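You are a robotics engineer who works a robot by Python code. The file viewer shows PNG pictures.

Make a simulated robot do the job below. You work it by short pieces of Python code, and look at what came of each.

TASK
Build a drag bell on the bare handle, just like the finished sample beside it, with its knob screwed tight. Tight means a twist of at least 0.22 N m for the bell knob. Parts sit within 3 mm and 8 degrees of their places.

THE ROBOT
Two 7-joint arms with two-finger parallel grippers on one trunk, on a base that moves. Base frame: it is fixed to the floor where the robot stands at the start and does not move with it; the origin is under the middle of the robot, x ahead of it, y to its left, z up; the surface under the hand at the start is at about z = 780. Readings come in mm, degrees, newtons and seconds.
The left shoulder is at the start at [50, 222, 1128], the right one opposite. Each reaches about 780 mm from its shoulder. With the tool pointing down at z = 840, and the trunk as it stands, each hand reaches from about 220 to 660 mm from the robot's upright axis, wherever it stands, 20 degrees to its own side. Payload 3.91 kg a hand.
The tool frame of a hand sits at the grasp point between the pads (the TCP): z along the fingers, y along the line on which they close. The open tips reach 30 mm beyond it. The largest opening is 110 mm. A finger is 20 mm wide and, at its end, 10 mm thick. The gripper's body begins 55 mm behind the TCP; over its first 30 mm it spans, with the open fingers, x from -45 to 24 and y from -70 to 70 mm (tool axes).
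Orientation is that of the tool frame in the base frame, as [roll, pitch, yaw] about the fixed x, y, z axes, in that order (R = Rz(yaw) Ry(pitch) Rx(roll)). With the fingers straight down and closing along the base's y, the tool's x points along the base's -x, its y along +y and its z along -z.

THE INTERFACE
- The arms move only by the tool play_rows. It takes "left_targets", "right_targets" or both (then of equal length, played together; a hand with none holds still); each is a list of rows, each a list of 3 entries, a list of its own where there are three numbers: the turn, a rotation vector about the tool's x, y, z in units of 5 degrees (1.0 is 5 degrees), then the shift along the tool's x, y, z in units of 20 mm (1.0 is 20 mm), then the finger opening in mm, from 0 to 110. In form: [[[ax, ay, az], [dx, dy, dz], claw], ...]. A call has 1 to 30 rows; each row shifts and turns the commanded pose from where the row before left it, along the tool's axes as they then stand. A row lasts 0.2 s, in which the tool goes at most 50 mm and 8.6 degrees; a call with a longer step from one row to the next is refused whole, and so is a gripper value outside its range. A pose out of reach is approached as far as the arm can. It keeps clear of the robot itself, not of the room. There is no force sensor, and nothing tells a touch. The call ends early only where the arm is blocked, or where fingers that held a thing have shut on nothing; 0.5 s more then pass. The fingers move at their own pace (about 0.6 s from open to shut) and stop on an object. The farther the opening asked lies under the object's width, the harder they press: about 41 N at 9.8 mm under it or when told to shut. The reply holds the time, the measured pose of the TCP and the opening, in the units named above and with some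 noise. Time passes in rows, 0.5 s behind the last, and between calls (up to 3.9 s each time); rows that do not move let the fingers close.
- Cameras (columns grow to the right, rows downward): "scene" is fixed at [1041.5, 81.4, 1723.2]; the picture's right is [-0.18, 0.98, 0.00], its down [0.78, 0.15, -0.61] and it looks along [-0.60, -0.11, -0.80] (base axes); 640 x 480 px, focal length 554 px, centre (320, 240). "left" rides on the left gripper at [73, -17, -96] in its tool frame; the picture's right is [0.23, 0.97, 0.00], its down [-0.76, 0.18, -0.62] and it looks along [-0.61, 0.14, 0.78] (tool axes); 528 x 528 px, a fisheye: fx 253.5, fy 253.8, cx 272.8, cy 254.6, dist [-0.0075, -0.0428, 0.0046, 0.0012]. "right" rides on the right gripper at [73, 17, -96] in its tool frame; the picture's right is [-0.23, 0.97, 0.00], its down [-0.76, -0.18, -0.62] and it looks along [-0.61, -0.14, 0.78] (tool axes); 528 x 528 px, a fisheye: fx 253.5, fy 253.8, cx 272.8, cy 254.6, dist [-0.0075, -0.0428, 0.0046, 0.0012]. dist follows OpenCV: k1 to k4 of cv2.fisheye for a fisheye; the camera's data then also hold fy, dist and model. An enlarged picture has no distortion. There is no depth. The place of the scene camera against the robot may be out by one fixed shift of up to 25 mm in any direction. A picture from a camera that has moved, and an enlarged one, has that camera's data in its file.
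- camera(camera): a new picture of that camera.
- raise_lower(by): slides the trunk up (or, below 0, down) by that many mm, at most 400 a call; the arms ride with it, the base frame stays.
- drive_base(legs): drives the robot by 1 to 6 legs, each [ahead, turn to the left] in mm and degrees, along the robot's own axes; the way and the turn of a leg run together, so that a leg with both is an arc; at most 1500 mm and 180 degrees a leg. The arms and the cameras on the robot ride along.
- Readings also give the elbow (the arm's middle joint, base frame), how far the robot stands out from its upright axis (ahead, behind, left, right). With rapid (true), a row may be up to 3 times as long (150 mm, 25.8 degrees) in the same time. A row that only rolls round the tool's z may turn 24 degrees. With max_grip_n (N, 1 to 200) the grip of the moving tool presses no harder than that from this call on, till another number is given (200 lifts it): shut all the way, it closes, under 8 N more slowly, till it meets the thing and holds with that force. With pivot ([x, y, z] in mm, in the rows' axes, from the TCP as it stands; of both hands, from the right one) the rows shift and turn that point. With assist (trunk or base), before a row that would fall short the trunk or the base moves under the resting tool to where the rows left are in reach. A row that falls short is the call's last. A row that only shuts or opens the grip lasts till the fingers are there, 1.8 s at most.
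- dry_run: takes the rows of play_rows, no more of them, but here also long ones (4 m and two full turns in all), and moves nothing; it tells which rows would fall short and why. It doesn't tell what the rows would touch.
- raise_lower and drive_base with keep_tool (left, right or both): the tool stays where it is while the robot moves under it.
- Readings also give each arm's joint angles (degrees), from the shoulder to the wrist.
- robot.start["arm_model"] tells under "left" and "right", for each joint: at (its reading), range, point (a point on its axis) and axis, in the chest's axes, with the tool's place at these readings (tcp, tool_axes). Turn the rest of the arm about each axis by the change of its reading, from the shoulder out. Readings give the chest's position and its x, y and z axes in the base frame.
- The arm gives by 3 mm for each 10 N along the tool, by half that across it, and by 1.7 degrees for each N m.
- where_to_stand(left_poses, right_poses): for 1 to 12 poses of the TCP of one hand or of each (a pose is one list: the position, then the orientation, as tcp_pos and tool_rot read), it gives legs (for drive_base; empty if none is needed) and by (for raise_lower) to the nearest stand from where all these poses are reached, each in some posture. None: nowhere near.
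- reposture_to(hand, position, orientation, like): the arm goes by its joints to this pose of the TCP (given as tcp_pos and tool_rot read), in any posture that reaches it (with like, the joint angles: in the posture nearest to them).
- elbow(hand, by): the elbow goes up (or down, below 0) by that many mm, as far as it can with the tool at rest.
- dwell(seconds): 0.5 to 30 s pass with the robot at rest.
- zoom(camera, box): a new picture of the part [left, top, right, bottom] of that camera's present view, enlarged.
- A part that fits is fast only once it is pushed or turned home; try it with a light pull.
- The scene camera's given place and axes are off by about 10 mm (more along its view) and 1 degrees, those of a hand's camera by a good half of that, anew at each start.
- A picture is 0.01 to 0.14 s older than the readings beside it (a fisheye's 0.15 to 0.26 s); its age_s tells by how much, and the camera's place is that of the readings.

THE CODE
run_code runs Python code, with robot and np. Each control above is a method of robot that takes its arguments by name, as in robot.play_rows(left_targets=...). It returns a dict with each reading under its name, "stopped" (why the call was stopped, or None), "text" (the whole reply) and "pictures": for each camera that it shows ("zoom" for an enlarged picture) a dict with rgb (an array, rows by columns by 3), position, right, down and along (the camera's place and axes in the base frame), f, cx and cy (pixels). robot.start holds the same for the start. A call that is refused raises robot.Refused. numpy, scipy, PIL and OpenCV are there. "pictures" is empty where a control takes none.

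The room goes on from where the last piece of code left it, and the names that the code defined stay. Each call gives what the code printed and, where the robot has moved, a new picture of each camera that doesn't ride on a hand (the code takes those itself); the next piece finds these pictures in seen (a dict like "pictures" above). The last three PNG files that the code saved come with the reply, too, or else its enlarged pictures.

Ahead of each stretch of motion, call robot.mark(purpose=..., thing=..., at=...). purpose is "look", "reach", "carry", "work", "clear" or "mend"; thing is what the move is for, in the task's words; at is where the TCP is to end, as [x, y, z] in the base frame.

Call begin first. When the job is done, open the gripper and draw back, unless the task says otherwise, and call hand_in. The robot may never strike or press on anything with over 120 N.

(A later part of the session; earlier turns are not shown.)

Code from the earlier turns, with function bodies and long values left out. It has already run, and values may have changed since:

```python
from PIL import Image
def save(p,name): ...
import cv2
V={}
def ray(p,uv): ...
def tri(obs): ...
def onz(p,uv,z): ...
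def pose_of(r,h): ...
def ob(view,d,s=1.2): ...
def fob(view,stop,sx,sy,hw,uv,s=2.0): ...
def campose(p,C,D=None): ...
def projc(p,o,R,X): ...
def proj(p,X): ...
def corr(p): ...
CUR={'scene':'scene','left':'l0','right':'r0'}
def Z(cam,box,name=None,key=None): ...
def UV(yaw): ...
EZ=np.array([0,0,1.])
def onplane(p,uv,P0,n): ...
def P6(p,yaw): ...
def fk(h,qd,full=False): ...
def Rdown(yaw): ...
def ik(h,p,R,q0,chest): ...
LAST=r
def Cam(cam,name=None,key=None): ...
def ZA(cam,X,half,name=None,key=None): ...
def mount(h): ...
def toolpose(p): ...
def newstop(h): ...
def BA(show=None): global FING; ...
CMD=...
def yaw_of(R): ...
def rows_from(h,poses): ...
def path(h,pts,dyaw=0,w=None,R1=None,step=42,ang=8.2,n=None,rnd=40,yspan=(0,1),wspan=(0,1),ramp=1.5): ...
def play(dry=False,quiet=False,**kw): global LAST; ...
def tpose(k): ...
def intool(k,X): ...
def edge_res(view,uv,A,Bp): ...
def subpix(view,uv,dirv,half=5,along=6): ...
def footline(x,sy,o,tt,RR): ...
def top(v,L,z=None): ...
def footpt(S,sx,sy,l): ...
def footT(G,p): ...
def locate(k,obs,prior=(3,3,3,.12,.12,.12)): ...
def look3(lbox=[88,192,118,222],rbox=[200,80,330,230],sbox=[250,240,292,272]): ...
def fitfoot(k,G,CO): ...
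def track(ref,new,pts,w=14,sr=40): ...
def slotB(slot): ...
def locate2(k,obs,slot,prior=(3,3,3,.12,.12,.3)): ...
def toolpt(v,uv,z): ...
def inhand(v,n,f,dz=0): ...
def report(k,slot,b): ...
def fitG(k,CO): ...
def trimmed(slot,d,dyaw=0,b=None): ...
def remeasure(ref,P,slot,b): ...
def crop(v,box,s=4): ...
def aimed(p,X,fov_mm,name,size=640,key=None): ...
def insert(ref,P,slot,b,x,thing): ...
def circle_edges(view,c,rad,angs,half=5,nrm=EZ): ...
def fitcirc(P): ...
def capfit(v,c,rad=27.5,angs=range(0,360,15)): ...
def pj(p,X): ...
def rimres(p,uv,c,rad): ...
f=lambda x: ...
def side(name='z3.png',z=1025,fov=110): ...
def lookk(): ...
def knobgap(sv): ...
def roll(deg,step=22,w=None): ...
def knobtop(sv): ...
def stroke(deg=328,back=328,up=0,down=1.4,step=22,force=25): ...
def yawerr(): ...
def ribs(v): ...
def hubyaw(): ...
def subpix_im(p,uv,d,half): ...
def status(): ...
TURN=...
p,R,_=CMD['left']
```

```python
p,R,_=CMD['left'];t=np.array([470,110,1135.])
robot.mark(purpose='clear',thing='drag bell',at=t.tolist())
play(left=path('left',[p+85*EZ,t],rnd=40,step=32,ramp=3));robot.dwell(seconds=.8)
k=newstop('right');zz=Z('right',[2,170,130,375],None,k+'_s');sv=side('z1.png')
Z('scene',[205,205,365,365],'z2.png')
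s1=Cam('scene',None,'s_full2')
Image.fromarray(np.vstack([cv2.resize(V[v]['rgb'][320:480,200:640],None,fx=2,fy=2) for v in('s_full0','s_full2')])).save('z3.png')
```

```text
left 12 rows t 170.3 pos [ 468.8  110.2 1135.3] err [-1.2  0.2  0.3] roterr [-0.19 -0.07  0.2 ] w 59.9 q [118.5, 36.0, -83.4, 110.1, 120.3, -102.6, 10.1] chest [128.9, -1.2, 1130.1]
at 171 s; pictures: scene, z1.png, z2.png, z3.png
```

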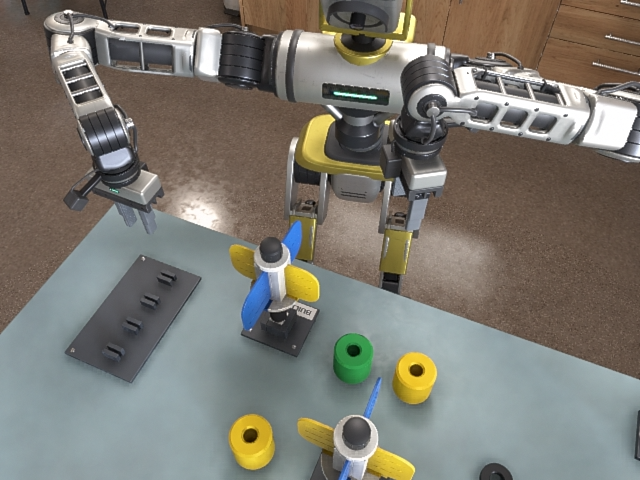

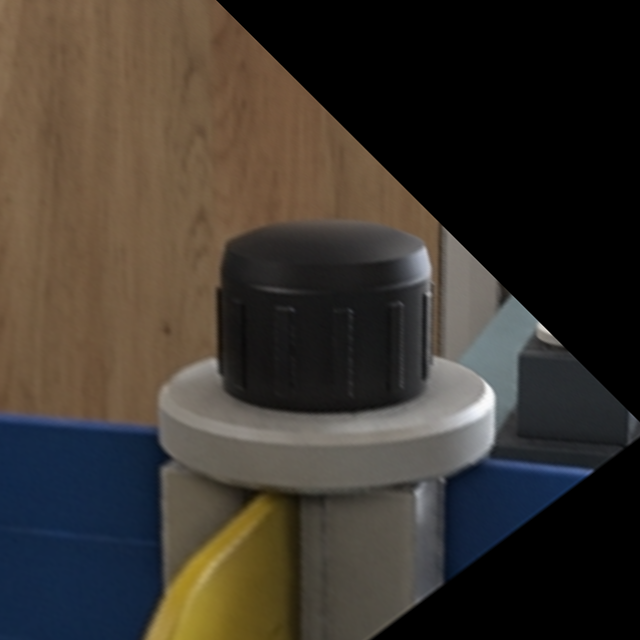

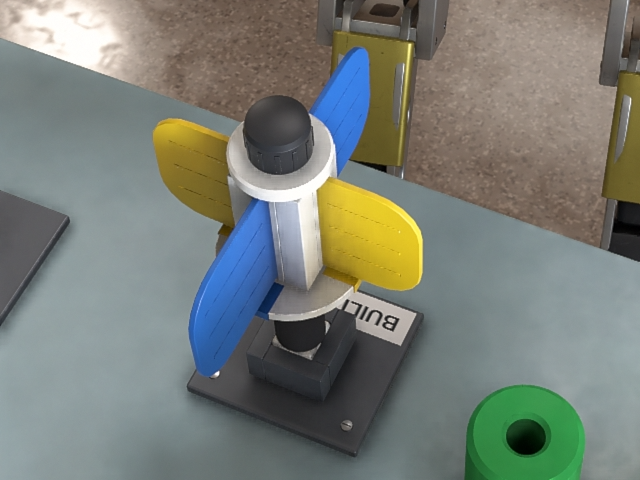

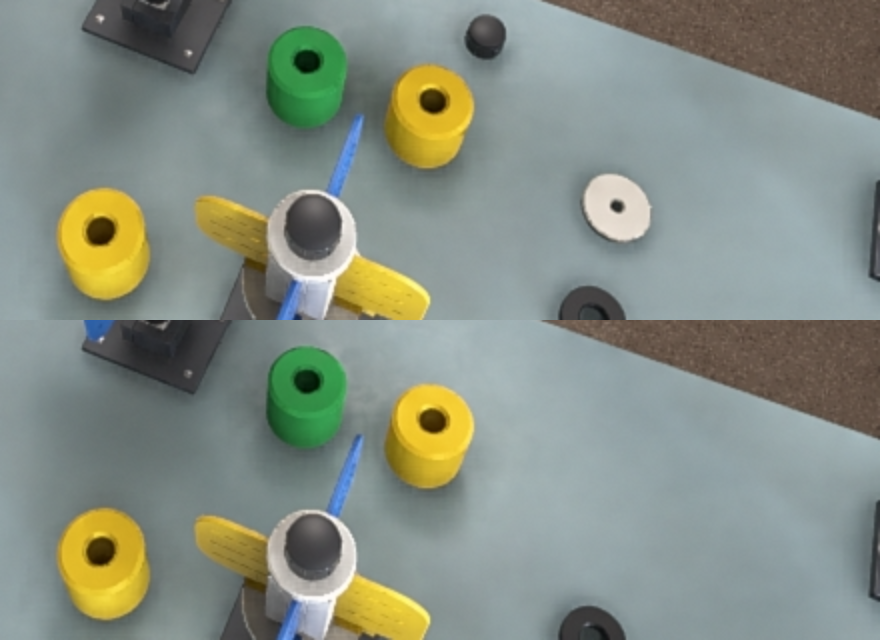

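Request:
hand_in()

```text
Handed in.
```

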